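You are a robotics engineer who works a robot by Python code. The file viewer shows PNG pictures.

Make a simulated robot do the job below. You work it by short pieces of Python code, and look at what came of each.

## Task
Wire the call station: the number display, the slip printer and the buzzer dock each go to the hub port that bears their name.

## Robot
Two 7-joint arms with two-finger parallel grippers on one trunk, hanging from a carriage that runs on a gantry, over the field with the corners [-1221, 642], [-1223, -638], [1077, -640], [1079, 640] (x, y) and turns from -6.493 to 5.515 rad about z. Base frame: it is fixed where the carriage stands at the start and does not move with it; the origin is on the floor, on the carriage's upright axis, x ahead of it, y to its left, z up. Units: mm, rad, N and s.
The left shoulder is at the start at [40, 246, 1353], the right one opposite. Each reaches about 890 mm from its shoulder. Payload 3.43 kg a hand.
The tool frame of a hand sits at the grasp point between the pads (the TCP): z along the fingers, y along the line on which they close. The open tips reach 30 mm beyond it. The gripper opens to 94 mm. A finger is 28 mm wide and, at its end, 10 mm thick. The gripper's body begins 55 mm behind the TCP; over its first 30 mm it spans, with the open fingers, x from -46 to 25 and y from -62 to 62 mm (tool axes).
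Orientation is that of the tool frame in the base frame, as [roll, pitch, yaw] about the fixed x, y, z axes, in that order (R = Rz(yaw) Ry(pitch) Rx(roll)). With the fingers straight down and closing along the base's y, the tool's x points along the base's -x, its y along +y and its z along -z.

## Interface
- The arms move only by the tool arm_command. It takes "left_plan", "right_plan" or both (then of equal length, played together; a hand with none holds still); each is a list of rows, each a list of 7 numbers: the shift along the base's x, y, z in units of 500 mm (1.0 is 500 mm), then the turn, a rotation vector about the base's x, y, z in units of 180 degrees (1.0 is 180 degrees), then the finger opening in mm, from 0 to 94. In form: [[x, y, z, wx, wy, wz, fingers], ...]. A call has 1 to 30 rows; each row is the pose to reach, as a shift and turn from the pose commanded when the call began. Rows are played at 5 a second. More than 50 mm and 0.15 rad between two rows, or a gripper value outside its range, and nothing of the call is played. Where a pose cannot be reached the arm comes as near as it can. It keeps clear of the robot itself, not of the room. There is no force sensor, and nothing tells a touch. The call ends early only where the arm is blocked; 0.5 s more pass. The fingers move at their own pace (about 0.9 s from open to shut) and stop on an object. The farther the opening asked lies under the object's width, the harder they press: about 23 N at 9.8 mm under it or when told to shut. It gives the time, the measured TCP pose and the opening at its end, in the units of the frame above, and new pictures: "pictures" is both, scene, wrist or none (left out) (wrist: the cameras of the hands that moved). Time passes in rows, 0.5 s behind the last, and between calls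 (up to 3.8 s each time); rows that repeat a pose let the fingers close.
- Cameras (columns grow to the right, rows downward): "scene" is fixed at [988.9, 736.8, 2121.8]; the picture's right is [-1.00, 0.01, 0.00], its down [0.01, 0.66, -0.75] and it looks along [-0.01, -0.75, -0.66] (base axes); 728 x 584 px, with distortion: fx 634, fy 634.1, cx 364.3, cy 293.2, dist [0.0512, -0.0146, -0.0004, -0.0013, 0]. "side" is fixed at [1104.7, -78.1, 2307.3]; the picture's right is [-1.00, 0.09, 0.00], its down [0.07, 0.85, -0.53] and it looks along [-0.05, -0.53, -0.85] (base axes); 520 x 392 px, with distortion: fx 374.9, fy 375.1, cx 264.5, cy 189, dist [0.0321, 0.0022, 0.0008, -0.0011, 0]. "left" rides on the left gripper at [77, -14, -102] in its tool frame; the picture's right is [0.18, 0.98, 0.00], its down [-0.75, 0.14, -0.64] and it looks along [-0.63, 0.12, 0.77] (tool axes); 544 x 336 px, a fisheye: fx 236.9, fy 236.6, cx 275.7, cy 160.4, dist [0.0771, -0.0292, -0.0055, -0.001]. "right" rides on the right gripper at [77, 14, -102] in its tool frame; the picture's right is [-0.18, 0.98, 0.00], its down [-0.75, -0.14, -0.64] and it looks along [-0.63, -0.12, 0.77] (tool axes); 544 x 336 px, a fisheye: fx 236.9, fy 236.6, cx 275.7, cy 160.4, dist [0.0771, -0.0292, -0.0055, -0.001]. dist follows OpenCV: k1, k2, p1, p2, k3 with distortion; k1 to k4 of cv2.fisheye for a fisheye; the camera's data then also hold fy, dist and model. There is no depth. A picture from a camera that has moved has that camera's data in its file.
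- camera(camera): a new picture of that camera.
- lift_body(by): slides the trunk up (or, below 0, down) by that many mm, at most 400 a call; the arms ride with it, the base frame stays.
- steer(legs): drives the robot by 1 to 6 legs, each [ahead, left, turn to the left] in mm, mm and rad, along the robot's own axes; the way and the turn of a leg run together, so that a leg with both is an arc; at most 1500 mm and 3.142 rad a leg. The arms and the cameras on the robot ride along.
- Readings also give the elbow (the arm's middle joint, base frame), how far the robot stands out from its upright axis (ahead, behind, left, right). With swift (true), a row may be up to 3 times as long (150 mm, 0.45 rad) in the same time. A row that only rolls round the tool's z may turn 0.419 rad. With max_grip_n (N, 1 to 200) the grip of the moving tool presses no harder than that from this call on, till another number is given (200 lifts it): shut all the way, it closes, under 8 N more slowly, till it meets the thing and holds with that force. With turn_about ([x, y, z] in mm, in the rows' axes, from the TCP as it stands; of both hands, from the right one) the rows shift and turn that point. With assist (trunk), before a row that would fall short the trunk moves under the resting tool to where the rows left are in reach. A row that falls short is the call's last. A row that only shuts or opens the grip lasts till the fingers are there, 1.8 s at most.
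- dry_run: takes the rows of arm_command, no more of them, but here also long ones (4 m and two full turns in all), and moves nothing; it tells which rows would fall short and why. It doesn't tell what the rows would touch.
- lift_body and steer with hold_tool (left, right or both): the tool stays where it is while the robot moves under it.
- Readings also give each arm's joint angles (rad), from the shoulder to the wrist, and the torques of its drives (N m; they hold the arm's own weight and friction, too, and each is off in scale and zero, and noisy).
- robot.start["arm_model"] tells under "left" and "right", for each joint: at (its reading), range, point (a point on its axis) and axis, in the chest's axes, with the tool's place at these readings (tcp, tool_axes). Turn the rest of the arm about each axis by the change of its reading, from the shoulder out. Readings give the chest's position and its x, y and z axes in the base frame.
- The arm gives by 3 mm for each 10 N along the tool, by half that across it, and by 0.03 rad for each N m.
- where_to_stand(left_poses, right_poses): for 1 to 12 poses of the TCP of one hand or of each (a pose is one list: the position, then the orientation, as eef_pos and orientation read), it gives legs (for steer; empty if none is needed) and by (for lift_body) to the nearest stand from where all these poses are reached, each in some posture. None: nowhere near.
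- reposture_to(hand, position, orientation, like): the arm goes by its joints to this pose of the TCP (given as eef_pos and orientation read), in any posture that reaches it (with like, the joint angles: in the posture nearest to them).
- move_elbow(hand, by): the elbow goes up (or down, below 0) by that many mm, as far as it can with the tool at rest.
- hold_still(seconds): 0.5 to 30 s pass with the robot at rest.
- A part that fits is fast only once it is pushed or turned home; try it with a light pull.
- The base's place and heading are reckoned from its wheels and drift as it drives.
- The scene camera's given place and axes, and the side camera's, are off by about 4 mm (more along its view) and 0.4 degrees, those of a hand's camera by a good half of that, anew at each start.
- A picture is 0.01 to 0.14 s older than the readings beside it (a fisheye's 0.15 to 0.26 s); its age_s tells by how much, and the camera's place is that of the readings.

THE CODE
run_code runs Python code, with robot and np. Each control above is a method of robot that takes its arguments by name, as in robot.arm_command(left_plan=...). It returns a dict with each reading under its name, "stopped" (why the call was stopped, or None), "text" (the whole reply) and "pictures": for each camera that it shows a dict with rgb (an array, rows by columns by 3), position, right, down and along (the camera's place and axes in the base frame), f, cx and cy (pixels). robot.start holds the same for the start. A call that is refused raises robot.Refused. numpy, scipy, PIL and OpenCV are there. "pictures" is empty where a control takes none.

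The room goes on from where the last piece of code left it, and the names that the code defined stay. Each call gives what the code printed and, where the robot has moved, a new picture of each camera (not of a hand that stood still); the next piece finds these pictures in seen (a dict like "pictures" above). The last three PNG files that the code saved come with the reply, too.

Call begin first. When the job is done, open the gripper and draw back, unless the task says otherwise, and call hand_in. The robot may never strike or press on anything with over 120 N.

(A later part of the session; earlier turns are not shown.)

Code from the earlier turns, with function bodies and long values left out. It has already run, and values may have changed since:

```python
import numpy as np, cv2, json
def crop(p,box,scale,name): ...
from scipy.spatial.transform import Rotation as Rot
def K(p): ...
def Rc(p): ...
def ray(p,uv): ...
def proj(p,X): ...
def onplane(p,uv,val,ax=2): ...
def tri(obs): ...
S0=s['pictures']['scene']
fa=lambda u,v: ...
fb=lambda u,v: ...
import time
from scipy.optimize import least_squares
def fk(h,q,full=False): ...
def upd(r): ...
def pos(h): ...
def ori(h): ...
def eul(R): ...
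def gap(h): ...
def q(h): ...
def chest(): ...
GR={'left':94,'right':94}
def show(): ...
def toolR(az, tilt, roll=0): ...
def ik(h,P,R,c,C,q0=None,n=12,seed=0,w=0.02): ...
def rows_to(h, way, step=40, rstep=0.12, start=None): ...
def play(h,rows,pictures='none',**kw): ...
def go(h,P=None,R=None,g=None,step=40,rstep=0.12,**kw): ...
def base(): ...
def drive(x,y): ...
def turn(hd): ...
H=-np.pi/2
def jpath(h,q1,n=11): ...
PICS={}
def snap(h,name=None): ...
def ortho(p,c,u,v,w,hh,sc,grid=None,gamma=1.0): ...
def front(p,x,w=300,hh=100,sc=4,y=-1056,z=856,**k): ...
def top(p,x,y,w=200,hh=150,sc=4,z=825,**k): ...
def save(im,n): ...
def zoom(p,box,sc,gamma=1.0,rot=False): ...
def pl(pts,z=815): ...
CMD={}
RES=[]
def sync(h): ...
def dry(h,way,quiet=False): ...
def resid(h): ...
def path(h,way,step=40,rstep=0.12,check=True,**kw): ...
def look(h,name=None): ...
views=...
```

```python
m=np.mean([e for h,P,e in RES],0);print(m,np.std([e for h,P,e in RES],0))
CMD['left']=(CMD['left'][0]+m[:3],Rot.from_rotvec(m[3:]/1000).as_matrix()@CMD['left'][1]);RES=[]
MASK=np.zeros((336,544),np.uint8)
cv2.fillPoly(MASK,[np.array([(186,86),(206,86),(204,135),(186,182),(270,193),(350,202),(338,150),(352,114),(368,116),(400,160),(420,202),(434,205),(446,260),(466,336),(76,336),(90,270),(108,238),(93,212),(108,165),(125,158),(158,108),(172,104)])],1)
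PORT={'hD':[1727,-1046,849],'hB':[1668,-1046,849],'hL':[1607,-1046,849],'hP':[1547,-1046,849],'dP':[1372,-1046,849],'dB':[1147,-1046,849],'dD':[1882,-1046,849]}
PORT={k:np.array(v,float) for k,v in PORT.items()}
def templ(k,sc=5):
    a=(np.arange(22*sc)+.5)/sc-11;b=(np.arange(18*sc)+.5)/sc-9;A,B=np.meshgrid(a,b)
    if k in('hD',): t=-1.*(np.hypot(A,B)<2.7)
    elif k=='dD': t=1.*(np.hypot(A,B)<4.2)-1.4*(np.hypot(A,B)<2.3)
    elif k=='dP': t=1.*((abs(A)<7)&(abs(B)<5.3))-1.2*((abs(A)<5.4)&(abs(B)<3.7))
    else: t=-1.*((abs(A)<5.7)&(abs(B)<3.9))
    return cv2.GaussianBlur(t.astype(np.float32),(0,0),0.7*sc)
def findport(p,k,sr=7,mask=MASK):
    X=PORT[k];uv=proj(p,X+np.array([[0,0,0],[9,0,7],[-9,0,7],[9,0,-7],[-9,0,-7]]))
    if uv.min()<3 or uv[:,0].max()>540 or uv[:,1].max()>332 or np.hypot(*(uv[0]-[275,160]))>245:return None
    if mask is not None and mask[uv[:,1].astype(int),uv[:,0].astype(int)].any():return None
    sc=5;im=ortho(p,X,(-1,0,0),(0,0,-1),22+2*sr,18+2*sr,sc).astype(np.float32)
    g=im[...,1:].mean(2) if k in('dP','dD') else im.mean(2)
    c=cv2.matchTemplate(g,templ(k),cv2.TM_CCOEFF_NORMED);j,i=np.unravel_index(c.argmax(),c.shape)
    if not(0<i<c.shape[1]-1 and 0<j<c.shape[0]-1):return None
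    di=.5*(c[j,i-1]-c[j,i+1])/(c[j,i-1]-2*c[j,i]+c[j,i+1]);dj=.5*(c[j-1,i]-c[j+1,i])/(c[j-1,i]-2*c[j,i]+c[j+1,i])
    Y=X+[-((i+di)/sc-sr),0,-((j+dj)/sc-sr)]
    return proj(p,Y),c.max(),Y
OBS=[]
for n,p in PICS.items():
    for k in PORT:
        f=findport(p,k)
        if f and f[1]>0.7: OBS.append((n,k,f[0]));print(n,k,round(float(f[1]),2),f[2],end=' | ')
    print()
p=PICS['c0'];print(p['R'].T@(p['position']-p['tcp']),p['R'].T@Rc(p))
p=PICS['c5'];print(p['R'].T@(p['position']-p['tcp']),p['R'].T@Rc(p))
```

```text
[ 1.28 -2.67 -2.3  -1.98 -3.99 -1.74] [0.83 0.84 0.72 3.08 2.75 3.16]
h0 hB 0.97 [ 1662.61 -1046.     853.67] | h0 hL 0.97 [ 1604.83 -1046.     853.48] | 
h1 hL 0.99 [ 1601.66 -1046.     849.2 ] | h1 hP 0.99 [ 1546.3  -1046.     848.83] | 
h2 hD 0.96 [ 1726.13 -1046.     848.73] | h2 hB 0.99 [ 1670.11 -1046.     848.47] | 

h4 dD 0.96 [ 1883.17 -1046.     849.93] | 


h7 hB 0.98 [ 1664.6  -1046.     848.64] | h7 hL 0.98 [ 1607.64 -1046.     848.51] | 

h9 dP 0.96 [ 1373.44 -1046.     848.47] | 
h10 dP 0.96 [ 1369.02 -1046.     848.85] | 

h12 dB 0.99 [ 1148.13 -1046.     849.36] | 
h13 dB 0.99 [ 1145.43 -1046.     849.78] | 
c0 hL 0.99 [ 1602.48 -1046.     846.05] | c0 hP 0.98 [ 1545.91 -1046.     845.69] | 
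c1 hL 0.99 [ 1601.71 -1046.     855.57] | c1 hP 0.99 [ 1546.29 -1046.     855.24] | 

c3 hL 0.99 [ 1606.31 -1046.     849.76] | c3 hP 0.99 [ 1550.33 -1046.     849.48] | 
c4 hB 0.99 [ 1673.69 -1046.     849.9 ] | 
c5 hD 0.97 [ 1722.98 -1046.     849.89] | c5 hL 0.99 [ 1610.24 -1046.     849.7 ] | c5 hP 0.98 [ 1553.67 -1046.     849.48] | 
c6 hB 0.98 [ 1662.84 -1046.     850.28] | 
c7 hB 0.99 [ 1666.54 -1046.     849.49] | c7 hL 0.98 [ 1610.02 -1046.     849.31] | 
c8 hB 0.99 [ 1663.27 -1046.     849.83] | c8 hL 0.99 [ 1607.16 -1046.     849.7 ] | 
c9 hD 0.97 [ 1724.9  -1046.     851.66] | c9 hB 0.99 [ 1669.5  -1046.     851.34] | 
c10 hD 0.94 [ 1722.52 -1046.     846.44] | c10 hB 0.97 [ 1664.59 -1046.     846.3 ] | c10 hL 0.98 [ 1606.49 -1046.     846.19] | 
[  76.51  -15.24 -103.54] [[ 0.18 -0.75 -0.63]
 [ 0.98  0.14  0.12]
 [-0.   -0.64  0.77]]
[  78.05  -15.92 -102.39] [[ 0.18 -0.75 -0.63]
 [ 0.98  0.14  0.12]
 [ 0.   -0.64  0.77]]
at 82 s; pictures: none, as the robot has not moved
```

```python
CAL={'left':np.zeros(6),'right':np.zeros(6)}
def adj(p,d):
    # d: shift (mm) and turn (rad) in camera axes
    R=Rc(p);R2=R@Rot.from_rotvec(d[3:]).as_matrix();o=dict(p)
    o['position']=p['position']+R@d[:3];o['right'],o['down'],o['along']=R2.T;return o
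def cal(p,h='left'): return adj(p,CAL[h])
def BA():
    names=sorted({o[0] for o in OBS});ks=list(PORT)
    def f(x):
        c=x[:6];P=x[6:6+3*len(ks)].reshape(-1,3);D=x[6+3*len(ks):].reshape(-1,6)
        cams={n:adj(PICS[n],c+D[i]) for i,n in enumerate(names)}
        r=[(proj(cams[n],P[ks.index(k)])-uv)/0.2 for n,k,uv in OBS]
        return np.r_[np.concatenate(r),c/[2.5,2.5,3,.005,.005,.005],(D/[.8,.8,.8,.002,.002,.002]).ravel(),((P-np.array([PORT[k] for k in ks]))/30).ravel()]
    x0=np.r_[CAL['left'],np.concatenate([PORT[k] for k in ks]),np.zeros(6*len(names))]
    so=least_squares(f,x0,x_scale='jac');x=so.x;sd=np.sqrt(np.diag(np.linalg.inv(so.jac.T@so.jac)))
    CAL['left']=x[:6];print('cal',x[:3],x[3:6]*1000,'sd',sd[:3],sd[3:6]*1000)
    for i,k in enumerate(ks):PORT[k]=x[6+3*i:9+3*i];print(k,PORT[k],sd[6+3*i:9+3*i])
    D=x[6+3*len(ks):].reshape(-1,6);print('D sd',D.std(0)*[1,1,1,1e3,1e3,1e3],'px',0.2*so.fun[:2*len(OBS)].std())
    return {n:x[:6]+D[i] for i,n in enumerate(names)}
BA()
for k in('dP','dB','dD'):PORT[k][1:]=PORT['hL'][1:]
OBS=[]
for n,p in PICS.items():
    for k in PORT:
        f=findport(cal(p),k)
        if f and f[1]>0.8: OBS.append((n,k,f[0]))
print(len(OBS),[(o[0],o[1]) for o in OBS if o[1][0]=='d']);DD=BA()
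```

```text
cal [-0.9   1.56  1.01] [ 0.48  0.68 -2.29] sd [1.09 1.29 1.15] [3.12 3.47 3.51]
hD [ 1729.18 -1064.2    841.3 ] [1.32 1.76 1.53]
hB [ 1667.61 -1064.41   841.11] [1.11 1.24 1.3 ]
hL [ 1605.73 -1064.2    841.27] [1.12 1.21 1.28]
hP [ 1543.99 -1064.     841.22] [1.2  1.35 1.34]
dP [ 1371.98 -1060.72   843.29] [1.3 4.1 2.4]
dB [ 1146.88 -1058.06   845.  ] [1.29 5.23 3.07]
dD [ 1882.58 -1047.04   851.22] [ 5.86 26.04 13.84]
D sd [0.48 0.26 0.34 0.38 0.71 0.23] px 0.05031014516570284
66 [('h4', 'dD'), ('h9', 'dP'), ('h9', 'dB'), ('h10', 'dP'), ('h10', 'dB'), ('h12', 'dB'), ('h13', 'dB'), ('c4', 'dB'), ('c4', 'dD'), ('c5', 'dB')]
cal [-0.56  1.69  1.55] [ 0.97 -0.01 -2.98] sd [0.86 1.15 0.9 ] [2.23 1.55 1.17]
hD [ 1729.52 -1064.88   841.04] [0.86 0.91 1.2 ]
hB [ 1667.81 -1064.8    841.07] [0.85 0.85 1.18]
hL [ 1605.97 -1064.71   841.14] [0.87 0.82 1.17]
hP [ 1544.18 -1064.57   841.12] [0.89 0.82 1.17]
dP [ 1372.13 -1063.32   841.89] [0.98 1.94 1.48]
dB [ 1147.69 -1063.8    841.57] [1.01 1.26 1.33]
dD [ 1885.35 -1062.49   842.32] [1.31 1.96 1.49]
D sd [0.48 0.35 0.43 0.49 0.88 0.5 ] px 0.04802983424013779
at 82 s; pictures: none, as the robot has not moved
```

```python
for k in('dP','dB','dD'):PORT[k][1:]=(-1064.2,841.3)
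PORT['dD'][0]=1885.7
save(np.vstack([front(cal(PICS[n]),x,240,90,5,y=-1064.6,z=843,grid=10,gamma=.7) for n,x in(('c0',1600),('c1',1600),('h4',1850))]),'a.png')
for P,az,tl in[((1180,-900,980),0,.8),((1250,-900,980),0,.7),((1400,-990,890),0,.6)]:
    print(P)
    for x in ik('right',P,toolR(az,tl),*chest(),n=12):print(x)
print(q('right'))
```

```text
(1180, -900, 980)
(np.float64(0.31055556264538486), array([ 0.69,  0.57, -1.32,  2.2 , -0.79, -0.6 ,  1.08]), array([ 700.39, -918.67, 1112.54]))
(1250, -900, 980)
(np.float64(0.48550746259229083), array([ 0.96,  0.3 , -1.52,  2.03, -0.87, -0.63,  1.37]), array([ 798.35, -983.3 , 1148.95]))
(1400, -990, 890)
(np.float64(0.19047603670495486), array([ 0.87, -0.21, -1.41,  1.08, -0.81, -0.47,  0.92]), array([ 964.61, -941.9 , 1134.48]))
[-0.41  2.23  0.56  2.44 -1.12  0.41  2.85]
at 82 s; pictures: a.png
```

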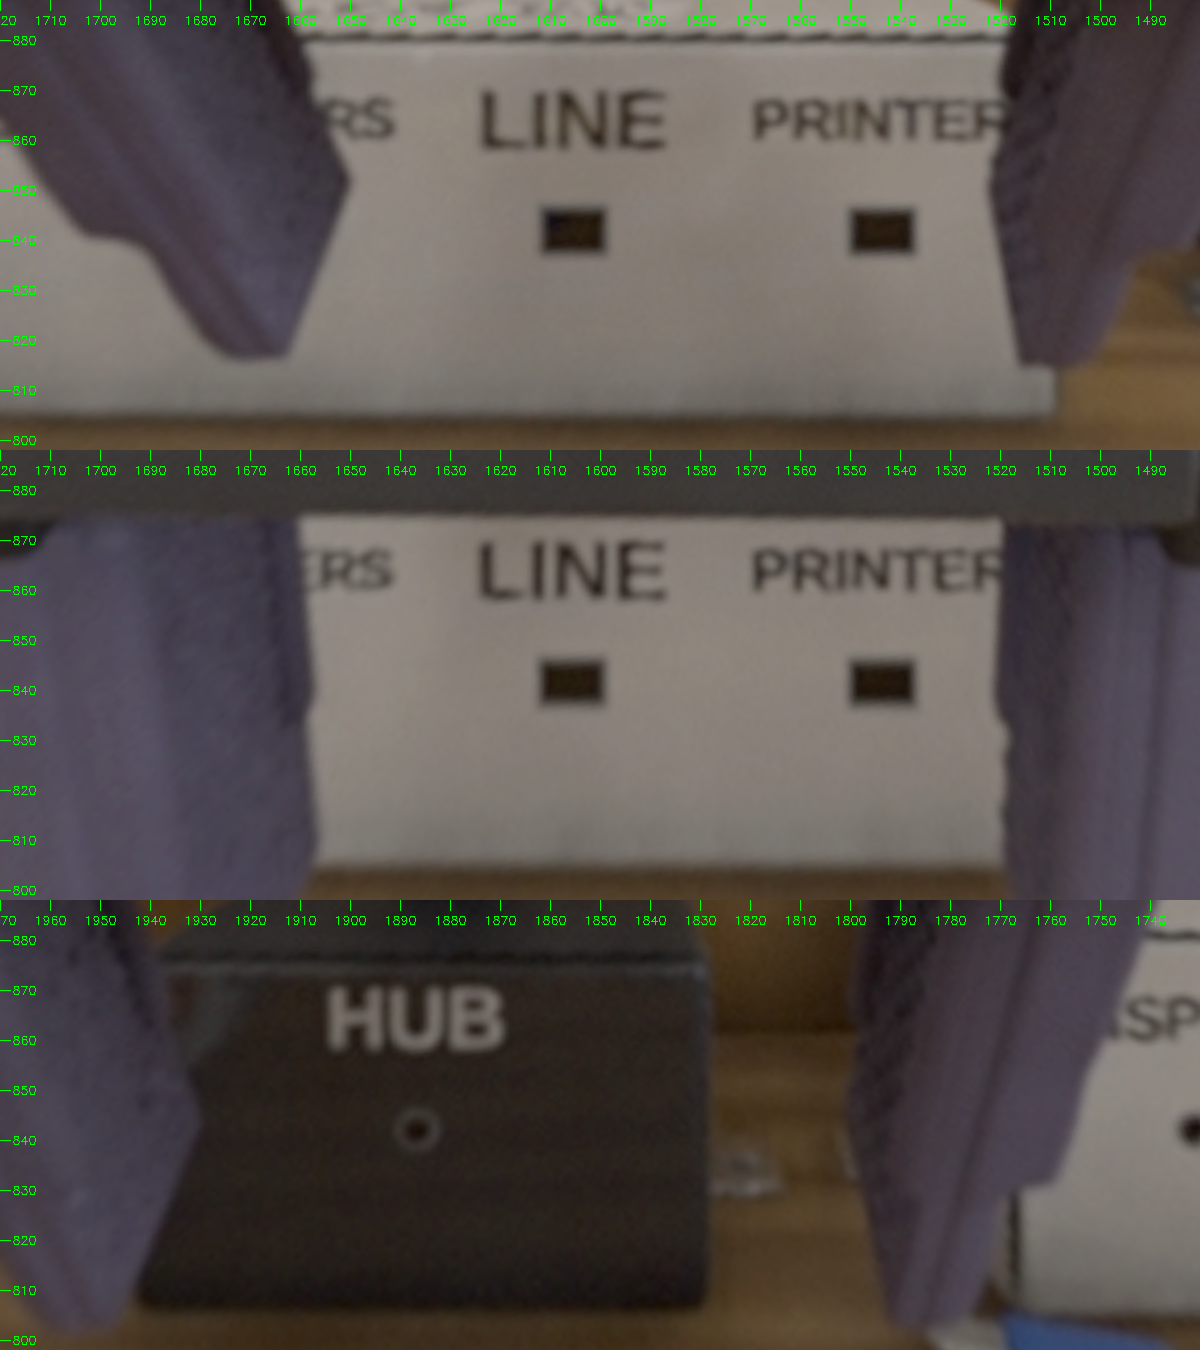

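```python
Pr=(1130,-900,1060);Rr=toolR(0,.7)
o=ik('right',Pr,Rr,*chest(),n=16)
for x in o:print(x)
jpath('right',o[0][1])
dry('right',[((900,-960,1100),toolR(-0.9,.3),94),(Pr,Rr,94)])
```

```text
(np.float64(0.06886075492918842), array([ 1.25,  0.66, -1.56,  2.44, -0.91, -0.46,  1.63]), array([ 686.29, -996.43, 1248.46]))
0.0 [ 824. -997. 1169.] wrist [ 824. -997. 1359.] elb [ 591. -847. 1531.]
0.1 [  796. -1006.  1159.] wrist [ 777. -992. 1348.] elb [ 552. -809. 1499.]
0.2 [  787. -1010.  1141.] wrist [ 748. -985. 1325.] elb [ 524. -782. 1455.]
0.3 [  799. -1012.  1119.] wrist [ 738. -979. 1296.] elb [ 506. -770. 1402.]
0.4 [  831. -1014.  1098.] wrist [ 750. -976. 1266.] elb [ 501. -773. 1348.]
0.5 [  880. -1013.  1083.] wrist [ 780. -975. 1240.] elb [ 509. -792. 1298.]
0.6 [  940. -1007.  1076.] wrist [ 824. -973. 1222.] elb [ 527. -825. 1257.]
0.7 [1003. -991. 1074.] wrist [ 876. -966. 1213.] elb [ 556. -866. 1230.]
0.8 [1060. -966. 1075.] wrist [ 928. -951. 1211.] elb [ 594. -912. 1219.]
0.9 [1104. -933. 1072.] wrist [ 973. -928. 1210.] elb [ 638. -957. 1226.]
1.0 [1130. -900. 1060.] wrist [1008. -900. 1205.] elb [ 686. -996. 1248.]
right hand would fall short: row 2, 3, 4, 5, 6, 7, 8, 9 (row 2: joint 4, 5 at its end (1 is at the shoulder); short by 26.0 mm and 0.14 rad; another posture of the arm reaches the last pose; with assist the robot looks for a place from which the rows are in reach)
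at 82 s; pictures: scene, side
```

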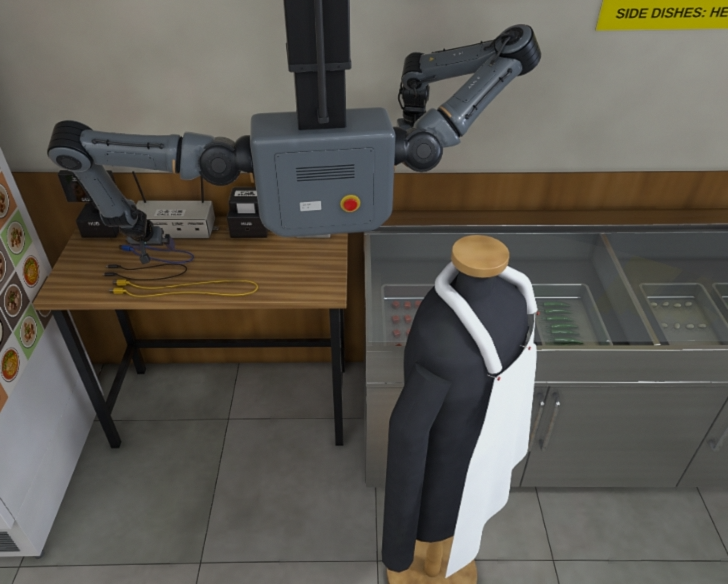

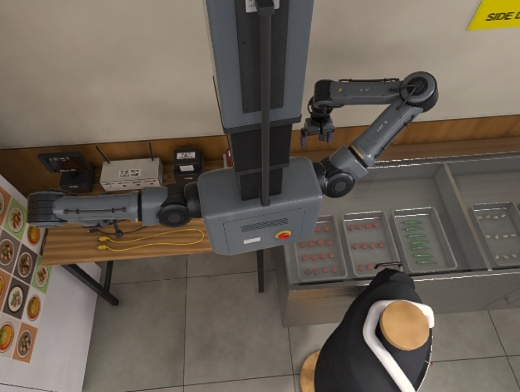

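```python
Pr=(1230,-900,1030);Rr=toolR(0,.7)
o=ik('right',Pr,Rr,*chest(),n=10);print(o[0]);jpath('right',o[0][1],6)
r=upd(robot.reposture_to(hand='right',position=list(Pr),orientation=eul(Rr),like=[float(x) for x in o[0][1]]))
CMD['right']=(np.array(Pr,float),Rr);print(resid('right'),resid('left'))
path('right',[((1270,-900,950),toolR(0,.7),94)])
path('left',[((1480,-920,950),toolR(H,.4),40)]);show()
pr=look('right','r0');print(resid('right'),resid('left'))
```

```text
(np.float64(0.34660963436077585), array([ 1.18,  0.33, -1.59,  2.17, -0.9 , -0.55,  1.62]), array([  792.36, -1017.66,  1214.79]))
0.0 [ 824. -997. 1169.] wrist [ 824. -997. 1359.] elb [ 591. -847. 1531.]
0.2 [  785. -1027.  1136.] wrist [ 736. -997. 1317.] elb [ 517. -782. 1433.]
0.4 [  840. -1044.  1079.] wrist [  746. -1001.  1238.] elb [ 505. -783. 1304.]
0.6 [  980. -1041.  1048.] wrist [  852. -1009.  1185.] elb [ 560. -849. 1202.]
0.8 [1137. -988. 1049.] wrist [ 998. -979. 1179.] elb [ 664. -944. 1170.]
1.0 [1230. -900. 1030.] wrist [1108. -900. 1175.] elb [  792. -1018.  1215.]
Traceback (most recent call last):
  File "code23", line 4, in <module>
    r=upd(robot.reposture_to(hand='right',position=list(Pr),orientation=eul(Rr),like=[float(x) for x in o[0][1]]))
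          ~~~~~~~~~~~~~~~~~~^^^^^^^^^^^^^^^^^^^^^^^^^^^^^^^^^^^^^^^^^^^^^^^^^^^^^^^^^^^^^^^^^^^^^^^^^^^^^^^^^^^^^
Refused: it found no way there; nothing moved
at 82 s; pictures: scene, side
```

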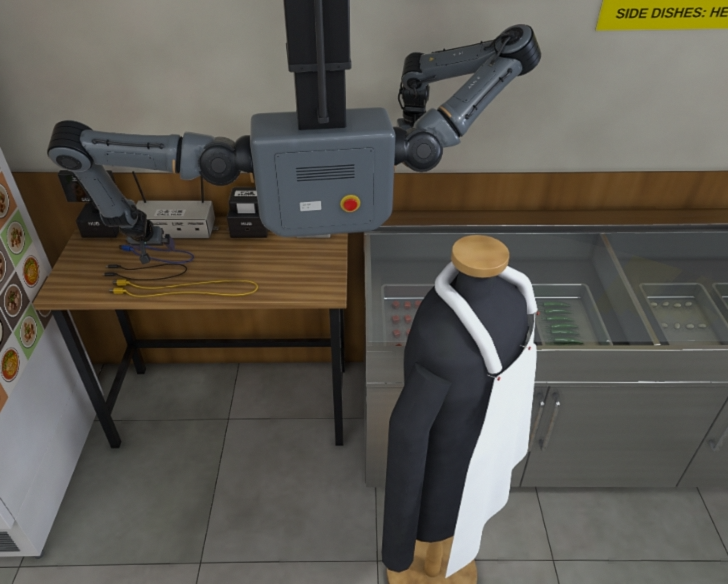

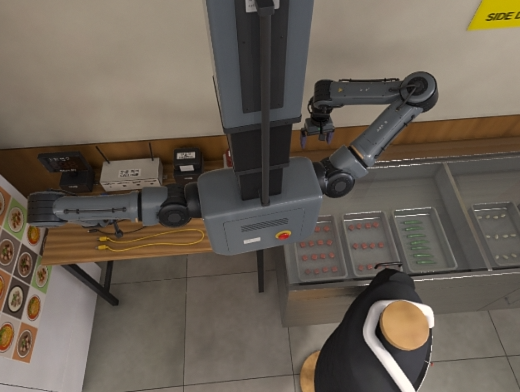

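```python
sync('right')
for way in [[((830,-1000,1020),toolR(-1.45,0),94),((950,-960,1000),toolR(-.7,.3),94),((1250,-900,980),toolR(0,.6),94)],
            [((830,-1000,1020),toolR(-1.45,.3),94),((1000,-960,1000),toolR(-1.2,.5),94),((1250,-900,980),toolR(-.3,.7),94)],
            [((830,-1000,1020),toolR(-1.45,0),94)]]:
    dry('right',way)
```

```text
right hand would fall short: row 9, 10, 11, 12, 13, 14 (row 9: joint 1, 2, 4 at its end (1 is at the shoulder); short by 25.0 mm and 0.052 rad; another posture of the arm reaches the last pose; with assist the robot looks for a place from which the rows are in reach)
right hand would fall short: row 4, 5, 6, 7, 8, 9, 10, 11 (row 4: joint 1, 4 at its end (1 is at the shoulder); short by 37.0 mm and 0.07 rad; another posture of the arm reaches the last pose; with assist the robot looks for a place from which the rows are in reach)
every row is in reach
at 82 s; pictures: scene, side
```

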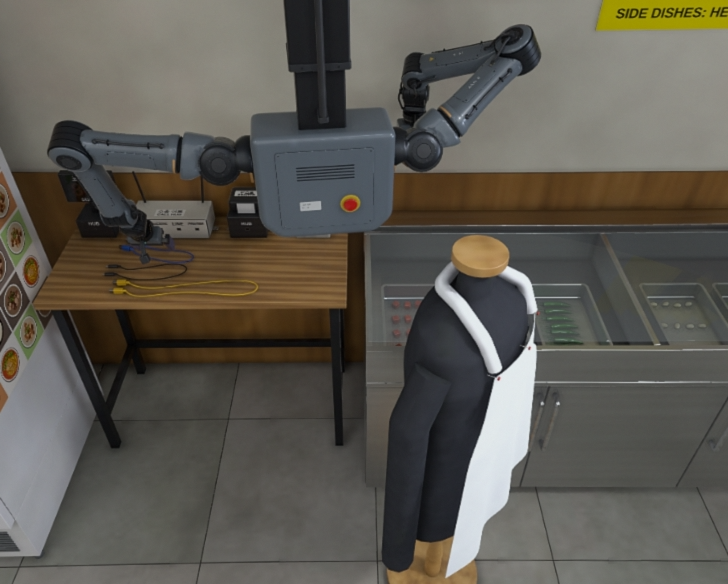

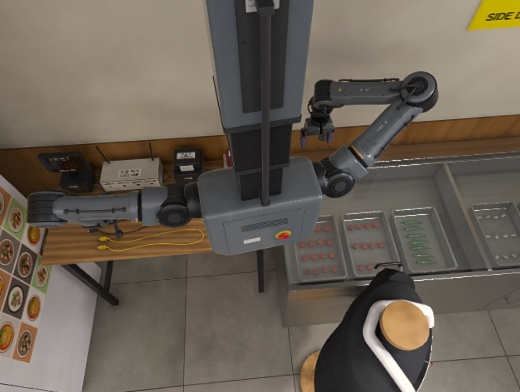

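```python
def repose_q(h,q1):
    c,C=chest();P,T=fk(h,q1);P=c+C@P;T=C@T
    r=upd(robot.reposture_to(hand=h,position=[float(x) for x in P],orientation=eul(T),like=[float(x) for x in q1]))
    CMD[h]=(P,T);print(h,'resid',resid(h),q(h));return r
qa=q('right');qb=o[0][1]
for a in(0.5,0.8,1.0):
    try: repose_q('right',qa+(qb-qa)*a)
    except robot.Refused as e: print(a,e);break
show()
```

```text
right resid [-0.54 -0.21 -0.39 -1.8   1.26  3.35] [ 0.39  1.27 -0.51  2.3  -1.02 -0.07  2.23]
right resid [-1.82  0.71 -0.18  1.06 -4.   -4.98] [ 0.84  0.7  -1.14  2.22 -0.95 -0.37  1.85]
right resid [ 0.07 -0.   -0.61  1.2   3.12  0.41] [ 1.15  0.33 -1.56  2.16 -0.93 -0.56  1.61]
left [1639.4 -902.4  898.6] [3.14 0.6  1.56] gap 94.0 q [-0.33  1.78 -0.82  1.92  0.2  -0.15  1.57] elb [1660.3, -640.6, 1380.6]
right [1229.8 -899.  1030.9] [3.14 0.7  3.14] gap 93.9 q [ 1.15  0.33 -1.56  2.16 -0.93 -0.56  1.61] elb [791.5, -1013.3, 1208.3]
base [1072.0, -632.2, -1.449] chest [1074.2, -634.7, 1343.5] out [417.0, 94.0, 647.0, 387.0] t 88.3
at 88 s; pictures: scene, right, side
```

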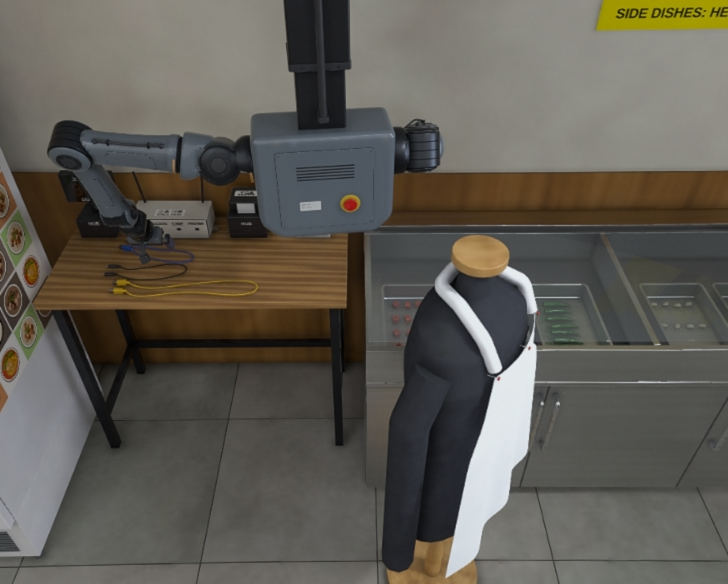

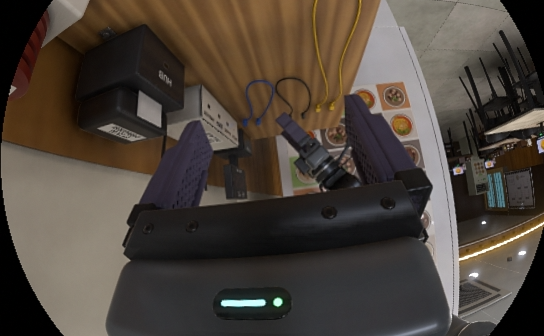

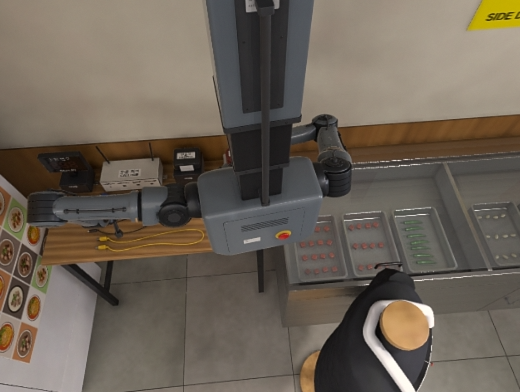

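```python
path('right',[((1330,-900,930),toolR(0,.7),94)])
path('left',[((1500,-890,930),toolR(H,.4),20),((1420,-885,935),toolR(H,.4),14)]);show()
pr=look('right','r0');pl_=look('left','l0');print(resid('right'),resid('left'))
P,R=pos('left'),ori('left')
def toolview(p,P,R,y,w=110,hh=110,sc=7,cz=-5,**k):
    o=dict(p);o['position']=R.T@(p['position']-P)
    for kk in('right','down','along'):o[kk]=R.T@p[kk]
    return ortho(o,(0,y,cz),(1,0,0),(0,0,1),w,hh,sc,grid=10,**k)
save(toolview(pr,P,R,-12,gamma=.6),'a.png')
```

```text
left [1420.1 -885.5  934.8] [3.14 0.4  1.57] gap 14.1 q [-0.21  1.45 -0.51  2.43 -0.68 -0.8   1.88] elb [1658.0, -618.6, 1282.3]
right [1331.  -899.8  928.1] [3.14 0.7  3.14] gap 93.9 q [ 0.99  0.06 -1.69  1.7  -0.66 -0.56  1.29] elb [879.3, -984.0, 1152.0]
base [1072.0, -632.2, -1.449] chest [1073.5, -634.6, 1342.2] out [396.0, 94.0, 655.0, 311.0] t 91.4
[ 0.8   0.3  -2.    4.29  2.99  0.  ] [ 0.   -0.2  -0.5   1.   -1.47 -1.18]
at 92 s; pictures: scene, right, left, side, a.png
```

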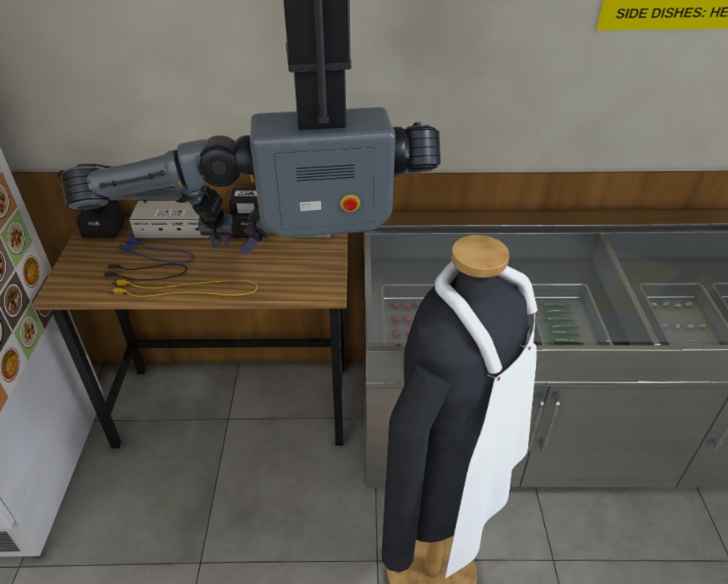

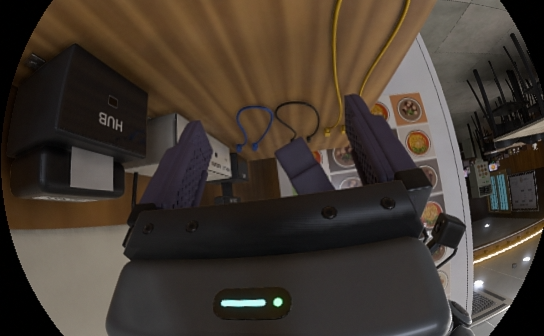

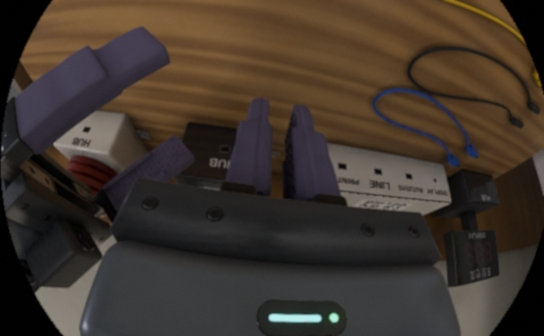

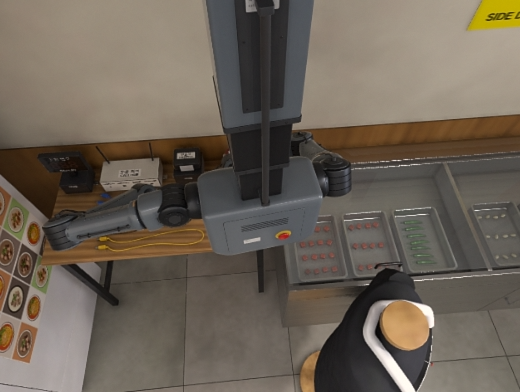

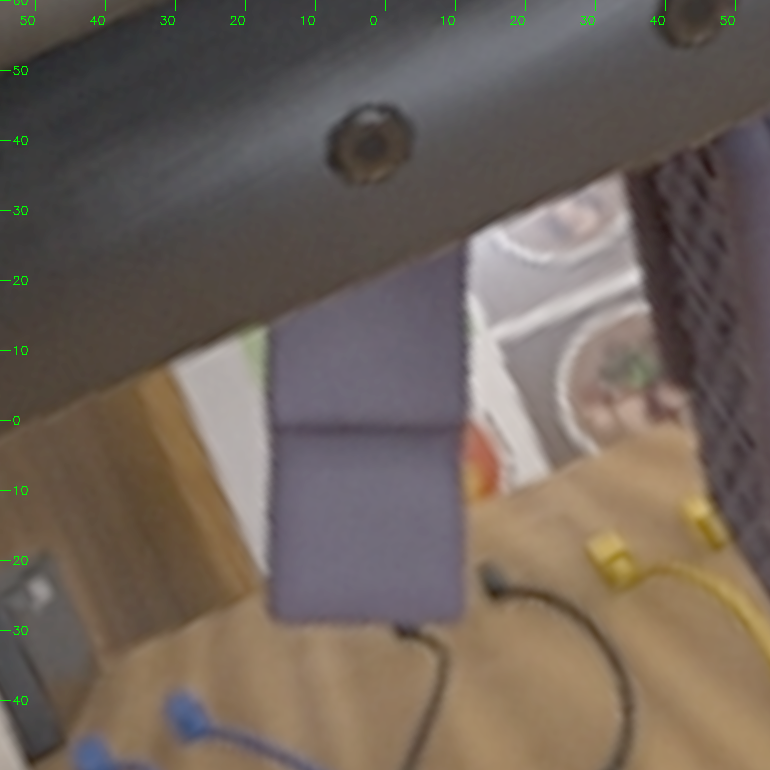

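```python
a=ortho(pr,(1322,-1090,880),(0,1,0),(0,0,-1),160,170,4,grid=10,gamma=.5)
path('left',[((1560,-900,930),toolR(H,.4),30)])
path('right',[((1270,-900,960),toolR(0,.7),94)])
path('left',[((1700,-930,900),toolR(-.8,.2),60),((1790,-970,880),toolR(-.3,.1),60)]);look('left','b1');show()
path('left',[((1770,-975,865),toolR(-.8,.1),70)]);look('left','b2')
path('left',[((1775,-1000,860),toolR(H,.1),80)]);look('left','b3');show()
save(a,'a.png')
save(np.hstack([top(cal(PICS[n]),1775,-1015,80,90,6,z=820,grid=10,gamma=.6) for n in('b1','b2','b3')]),'b.png')
```

```text
left [1790.4 -969.8  880.4] [3.14 0.1  2.84] gap 59.8 q [ 0.5   1.06 -0.4   0.86 -1.29 -0.49  2.16] elb [1626.9, -721.7, 1200.6]
right [1271.9 -901.2  957.9] [3.14 0.7  3.14] gap 93.9 q [ 1.03  0.23 -1.67  1.93 -0.72 -0.59  1.36] elb [821.5, -994.8, 1170.2]
base [1072.0, -632.2, -1.449] chest [1074.4, -635.1, 1343.2] out [470.0, 94.0, 744.0, 353.0] t 97.9
left [ 1776.4 -1000.8   861.1] [-3.14  0.1   1.57] gap 80.2 q [ 0.69  1.02 -0.69  0.7  -1.21 -0.25  0.87] elb [1618.1, -754.9, 1209.2]
right [1271.9 -901.2  957.9] [3.14 0.7  3.14] gap 93.9 q [ 1.03  0.23 -1.67  1.93 -0.72 -0.59  1.36] elb [821.5, -994.8, 1170.2]
base [1072.0, -632.2, -1.449] chest [1074.4, -635.1, 1343.2] out [487.0, 94.0, 737.0, 353.0] t 102.0
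at 102 s; pictures: scene, right, left, side, a.png, b.png
```

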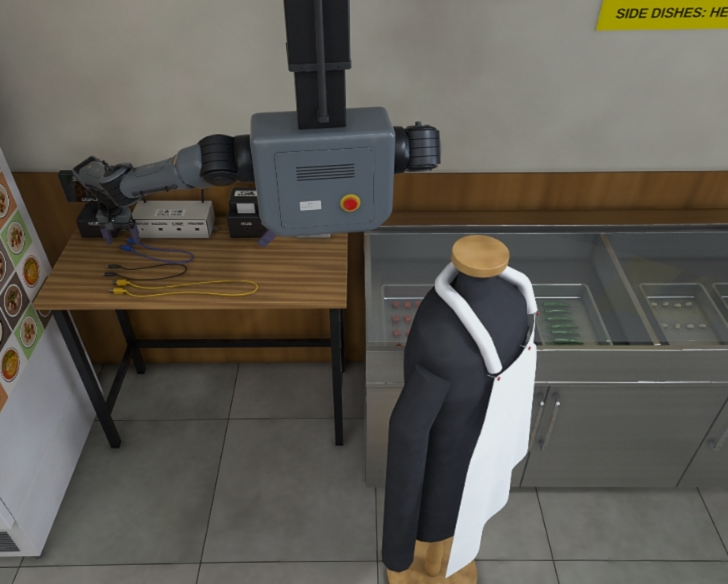

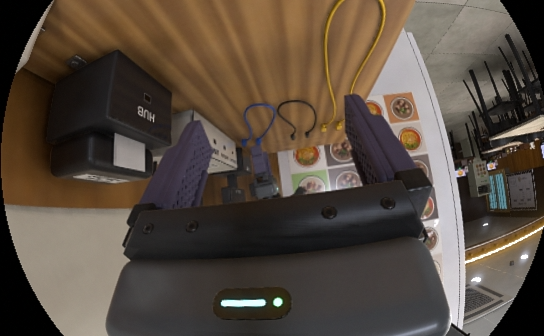

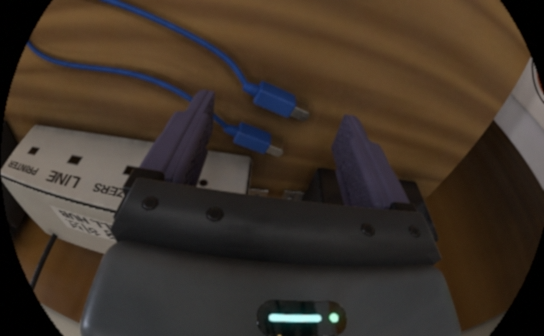

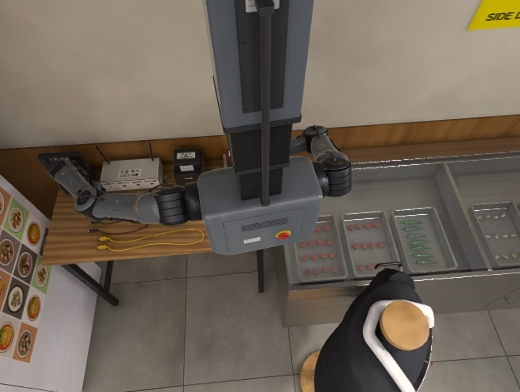

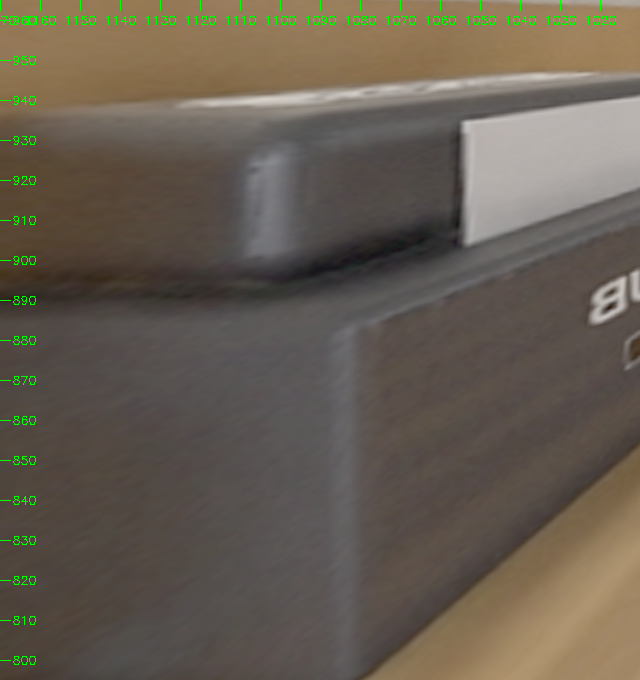

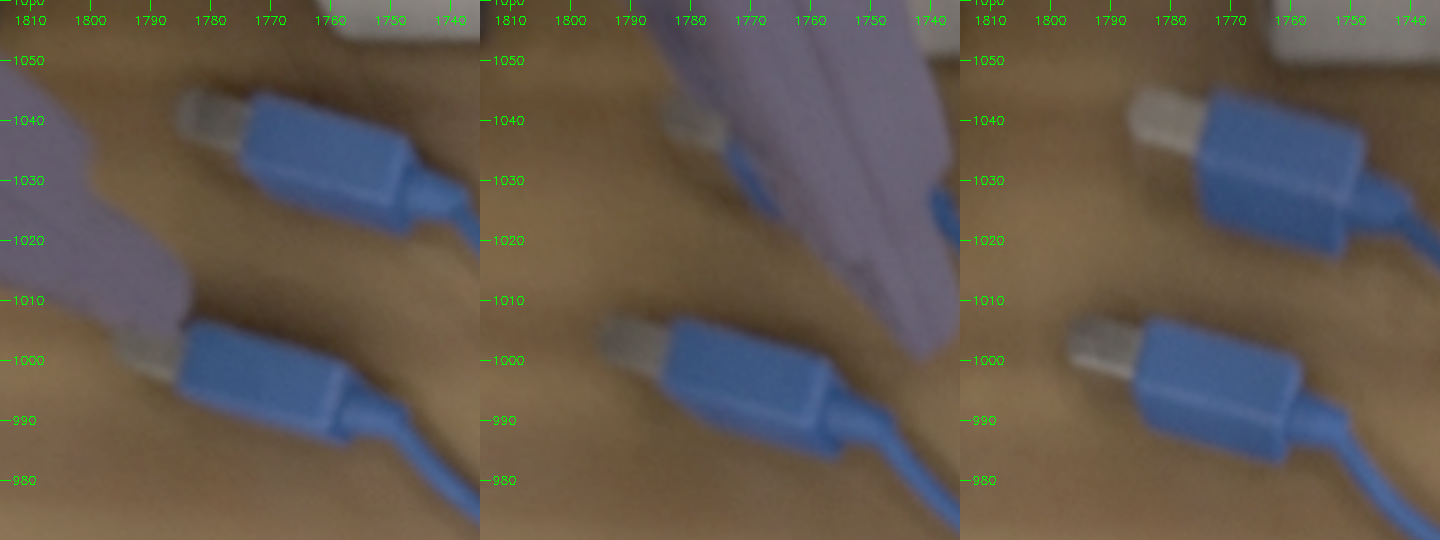

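```python
def camat(h,C,R):
    off=np.array([77,-14 if h=='left' else 14,-102.]);return np.array(C,float)-R@off
def pin(p,X,fov_mm,sc,up=(0,0,1),gamma=.7):
    X=np.array(X,float);d=X-p['position'];d/=np.linalg.norm(d);u=np.cross(d,up);u/=np.linalg.norm(u);v=np.cross(d,u)
    return ortho(p,X,u,v,fov_mm[0],fov_mm[1],sc,gamma=gamma)
path('left',[((1770,-900,890),toolR(H,0),94)])
R=toolR(H,-.35);P=camat('left',(1748,-779,955),R);print(P)
path('left',[(P,R,94)]);look('left','y1');show()
path('left',[((1760,-790,880),toolR(H,.3),94),((1760,-765,852),toolR(H,.7),94)]);look('left','y2');show()
path('left',[((1760,-790,880),toolR(H,.3),94),((1755,-785,858),toolR(H-.9,.4),94)]);look('left','y3');show()
save(np.vstack([np.hstack([pin(cal(PICS[n]),X,(64,44),8,up=up) for n,up in(('y1',(0,-1,0)),('y2',(0,0,1)),('y3',(0,0,1)))]) for X in((1746,-779,812),(1746,-818,812))]),'a.png')
```

```text
[1762.   -816.36  832.78]
left [1760.4 -817.7  833.2] [-3.14 -0.35  1.57] gap 93.8 q [ 0.42  1.18 -0.77  0.95 -1.42 -0.28  1.09] elb [1634.0, -690.5, 1215.0]
right [1272.1 -901.2  957.9] [3.14 0.7  3.14] gap 93.9 q [ 1.03  0.23 -1.67  1.93 -0.72 -0.59  1.36] elb [821.5, -994.8, 1170.2]
base [1072.0, -632.2, -1.449] chest [1073.4, -634.3, 1341.5] out [404.0, 94.0, 730.0, 353.0] t 104.6
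left [1760.8 -764.4  851.7] [3.14 0.7  1.57] gap 93.8 q [-0.19  1.62 -1.4   1.43  0.74  0.21  1.61] elb [1661.0, -609.5, 1328.2]
right [1271.9 -901.1  957.9] [3.14 0.7  3.14] gap 93.9 q [ 1.03  0.23 -1.67  1.93 -0.72 -0.59  1.36] elb [821.5, -994.8, 1170.2]
base [1072.0, -632.2, -1.449] chest [1073.3, -634.2, 1341.5] out [402.0, 94.0, 735.0, 353.0] t 107.7
left [1754.8 -784.3  859.4] [-3.14  0.4   0.67] gap 93.8 q [-0.26  1.65 -0.88  1.33 -0.23  0.64  0.57] elb [1662.5, -625.3, 1342.3]
right [1271.9 -901.2  957.9] [3.14 0.7  3.14] gap 93.9 q [ 1.03  0.23 -1.67  1.93 -0.72 -0.59  1.36] elb [821.5, -994.8, 1170.2]
base [1072.0, -632.2, -1.449] chest [1073.3, -634.2, 1341.5] out [402.0, 94.0, 773.0, 353.0] t 111.0
at 111 s; pictures: scene, left, side, a.png
```

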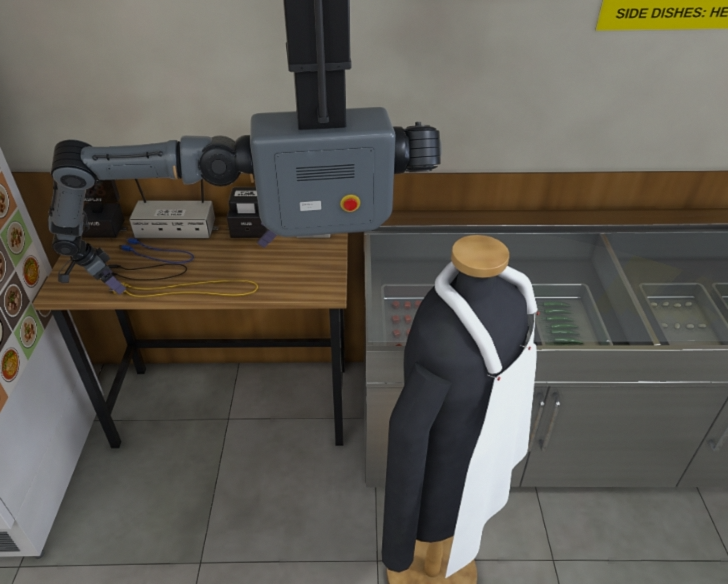

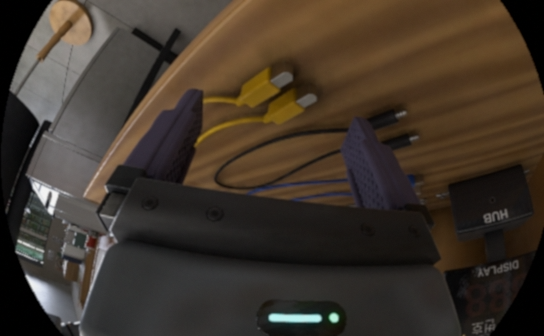

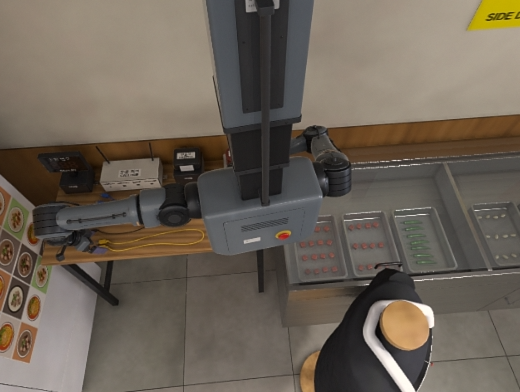

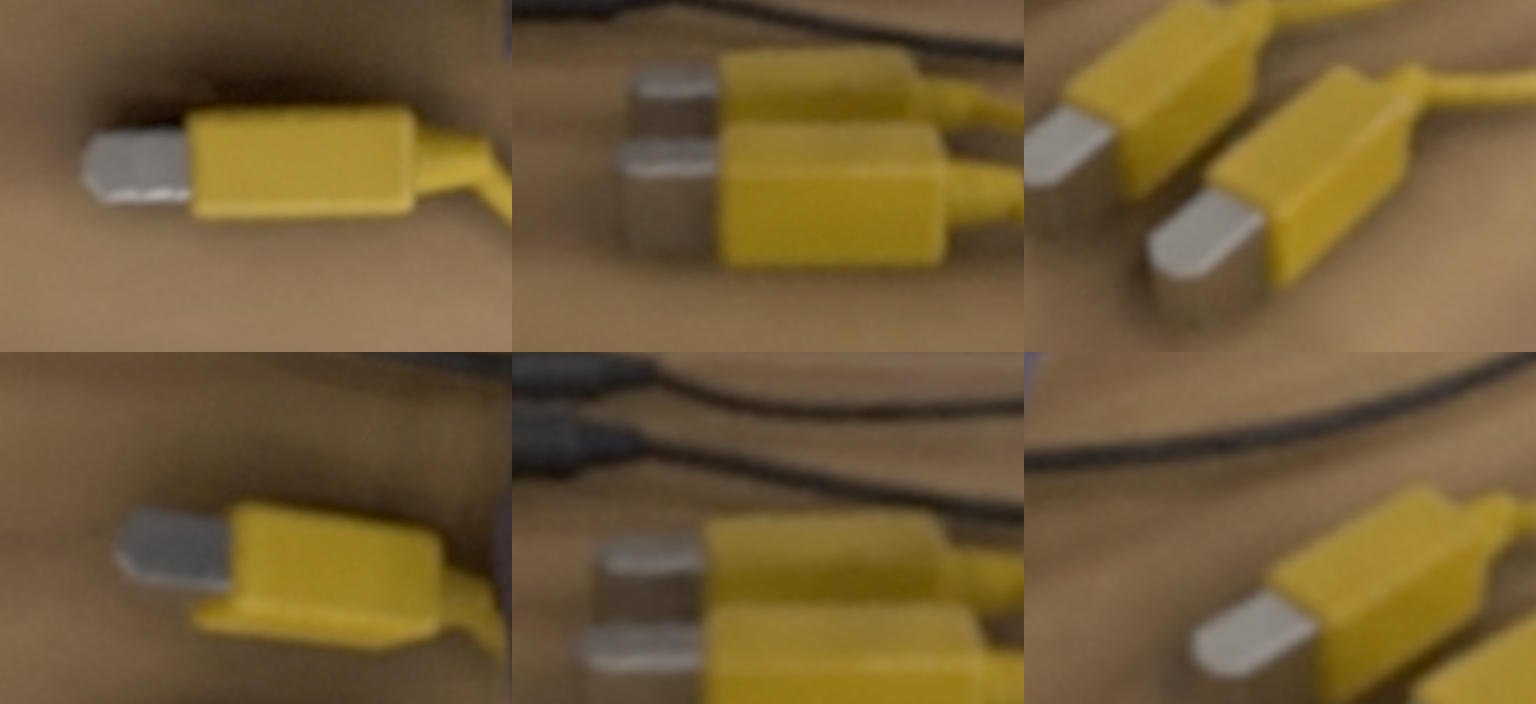

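```python
TZ=805.
def lowest(P,R,g):
    pts=[(sx*14,sy*(g/2+t),30) for sx in(-1,1) for sy in(-1,1) for t in(0,10)]+[(x,sy*62,z) for x in(-46,25) for sy in(-1,1) for z in(-55,-85)]+[(95,0,-95)]
    return (np.array(pts)@R.T+P)[:,2].min()
_path=path
def path(h,way,floor=TZ+22,**kw):
    P,R=CMD[h];g=GR[h]
    for w in way:
        if w[0] is not None:P=np.array(w[0],float)
        if w[1] is not None:R=w[1]
        if w[2] is not None:g=w[2]
        if lowest(P,R,g)<floor: raise RuntimeError('too low: %.1f'%lowest(P,R,g))
    return _path(h,way,**kw)
def boxes(d):
    L,W,Hh,l,w,h=d
    return [(np.array([-L,-W/2,-Hh/2]),np.array([0,W/2,Hh/2])),(np.array([0,-w/2,-h/2]),np.array([l-2,w/2,h/2]))]
def render(p,O,R,d,box,ss=4,extra=()):
    # label picture of the plug's faces
    key=(p['f'],box,ss)
    if key not in RC:
        U,V=np.meshgrid(box[0]+(np.arange((box[2]-box[0])*ss)+.5)/ss-.5,box[1]+(np.arange((box[3]-box[1])*ss)+.5)/ss-.5)
        RC[key]=(ray(p,np.c_[U.ravel(),V.ravel()])@Rc(p)).reshape(*U.shape,3)
    D=RC[key]@(Rc(p).T@R);o=R.T@(p['position']-O)
    L,W,Hh,l,w,h=d;c=2.0;e=0.8
    def pl(n,pt): n=np.array(n,float);return n,n@np.array(pt,float)
    body=[pl((1,0,0),(0,0,0)),pl((-1,0,0),(-L,0,0))]+[pl((0,sg,0),(0,sg*W/2,0)) for sg in(1,-1)]+[pl((0,0,sg),(0,0,sg*Hh/2)) for sg in(1,-1)]
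    tip=[pl((1,0,0),(l,0,0)),pl((-1,0,0),(-1,0,0))]+[pl((0,sg,0),(0,sg*w/2,0)) for sg in(1,-1)]+[pl((0,0,sg),(0,0,sg*h/2)) for sg in(1,-1)]+[pl((1,sg,0),(l-c,sg*w/2,0)) for sg in(1,-1)]
    rel=[pl((-1,0,0),(-L-9,0,0)),pl((1,0,0),(-L+1,0,0))]+[pl((-.12,np.cos(a),np.sin(a)),(-L,3.9*np.cos(a),3.9*np.sin(a))) for a in np.arange(8)*np.pi/4]
    best=np.full(D.shape[:2],1e9);lab=np.zeros(D.shape[:2],int);k=1
    for sol in(body,tip,rel):
        N=np.array([a for a,b in sol]);B=np.array([b for a,b in sol]);den=D@N.T;t=(B-N@o)/np.where(abs(den)<1e-9,1e-9,den)
        ti=np.where(den<0,t,-1e9);t0=ti.max(2);t1=np.where(den>=0,t,1e9).min(2);hit=(t0<t1)&(t0<best)
        best[hit]=t0[hit];lab[hit]=k+ti.argmax(2)[hit];k+=len(sol)
    return lab,k
RC={}
def fitres(p,O,R,d,box,valid=None,sig=0.9,ss=4,ret=False):
    lab,k=render(p,O,R,d,box,ss);hh,w=box[3]-box[1],box[2]-box[0]
    A=[cv2.GaussianBlur(cv2.resize((lab==i).astype(np.float32),(w,hh),interpolation=cv2.INTER_AREA),(0,0),sig) for i in range(k)]
    X,Y=np.meshgrid(np.linspace(-1,1,w),np.linspace(-1,1,hh));bg=A[0]
    sh=[cv2.GaussianBlur(1-bg,(0,0),s_) for s_ in(3,7)]
    cols=[a for a in A[1:]]+[bg*f for f in(1,X,Y,X*X,X*Y,Y*Y,sh[0],sh[1],sh[0]*X,sh[0]*Y,sh[1]*X,sh[1]*Y)]
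    M=np.stack([c.ravel() for c in cols],1).astype(float);I=p['rgb'][box[1]:box[3],box[0]:box[2]].reshape(-1,3).astype(float)
    wt=np.ones(len(M)) if valid is None else valid.ravel()
    Mw=M*wt[:,None];co=np.linalg.solve(Mw.T@Mw+1e-3*np.eye(M.shape[1]),Mw.T@(I*wt[:,None]))
    if ret: return (M@co).reshape(hh,w,3)
    return ((I-M@co)*wt[:,None]).ravel()
def bbox(p,O,R,m=6):
    c=np.array([[x,y,z] for x in(-34,13) for y in(-8,8) for z in(-8,8)]);uv=proj(p,c@R.T+O)
    return (max(0,int(uv[:,0].min()-m)),max(0,int(uv[:,1].min()-m)),min(544,int(uv[:,0].max()+m)),min(336,int(uv[:,1].max()+m)))
def near(p,O,R,d,box,px=4):
    lab,k=render(p,O,R,d,box,1);m=(lab>0)&(lab<15);return cv2.dilate(m.astype(np.uint8),cv2.getStructuringElement(cv2.MORPH_ELLIPSE,(2*px+1,2*px+1))).astype(float)
def Rz(a): return Rot.from_euler('z',a).as_matrix()
def gn(f,x0,steps,it=8):
    x=np.array(x0,float);steps=np.array(steps,float)
    for _ in range(it):
        r=f(x);J=np.stack([(f(x+np.eye(len(x))[i]*steps[i])-f(x-np.eye(len(x))[i]*steps[i]))/2 for i in range(len(x))],1)
        dx=-np.linalg.solve(J.T@J+1e-3*np.eye(len(x)),J.T@r);dx*=min(1,5/np.abs(dx).max());x=x+dx*steps
        if np.abs(dx).max()<0.1:break
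    return x
ps=[cal(PICS[n]) for n in('h6','y1','y3')]
O0=np.array([1757,-779,813.]);d0=[26,13,15,12,8,11]
bx=[bbox(p,O0,Rz(0)) for p in ps];va=[near(p,O0,Rz(0),d0,b,5) for p,b in zip(ps,bx)]
def ff(x):
    r=[fitres(p,x[:3]+x[10+3*i:13+3*i],Rz(x[3]),x[4:10],b,v)/8 for i,(p,b,v) in enumerate(zip(ps,bx,va))]
    return np.r_[np.concatenate(r),x[10:]/0.8]
t0=time.time();x=gn(ff,np.r_[O0,0,d0,np.zeros(9)],[.25]*3+[.01]+[.3]*6+[.25]*9,10);print(x,time.time()-t0)
ims=[]
for i,(p,b) in enumerate(zip(ps,bx)):
    a=np.vstack([p['rgb'][b[1]:b[3],b[0]:b[2]],fitres(p,x[:3]+x[10+3*i:13+3*i],Rz(x[3]),x[4:10],b,va[i],ret=True).clip(0,255).astype(np.uint8)])
    ims.append(cv2.resize(a,None,fx=5,fy=5,interpolation=cv2.INTER_CUBIC))
def hcat(ims):
    hh=max(i.shape[0] for i in ims);return np.hstack([np.pad(i,((0,hh-i.shape[0]),(0,4),(0,0))) for i in ims])
save(hcat(ims),'a.png')
```

```text
[1754.89 -778.17  818.5     0.02   25.86   10.9     5.08   12.54    7.38    2.91   -1.24   -1.35   -3.     -1.66   -1.65    3.69    2.91    3.     -0.68] 87.23374915122986
at 111 s; pictures: a.png
```

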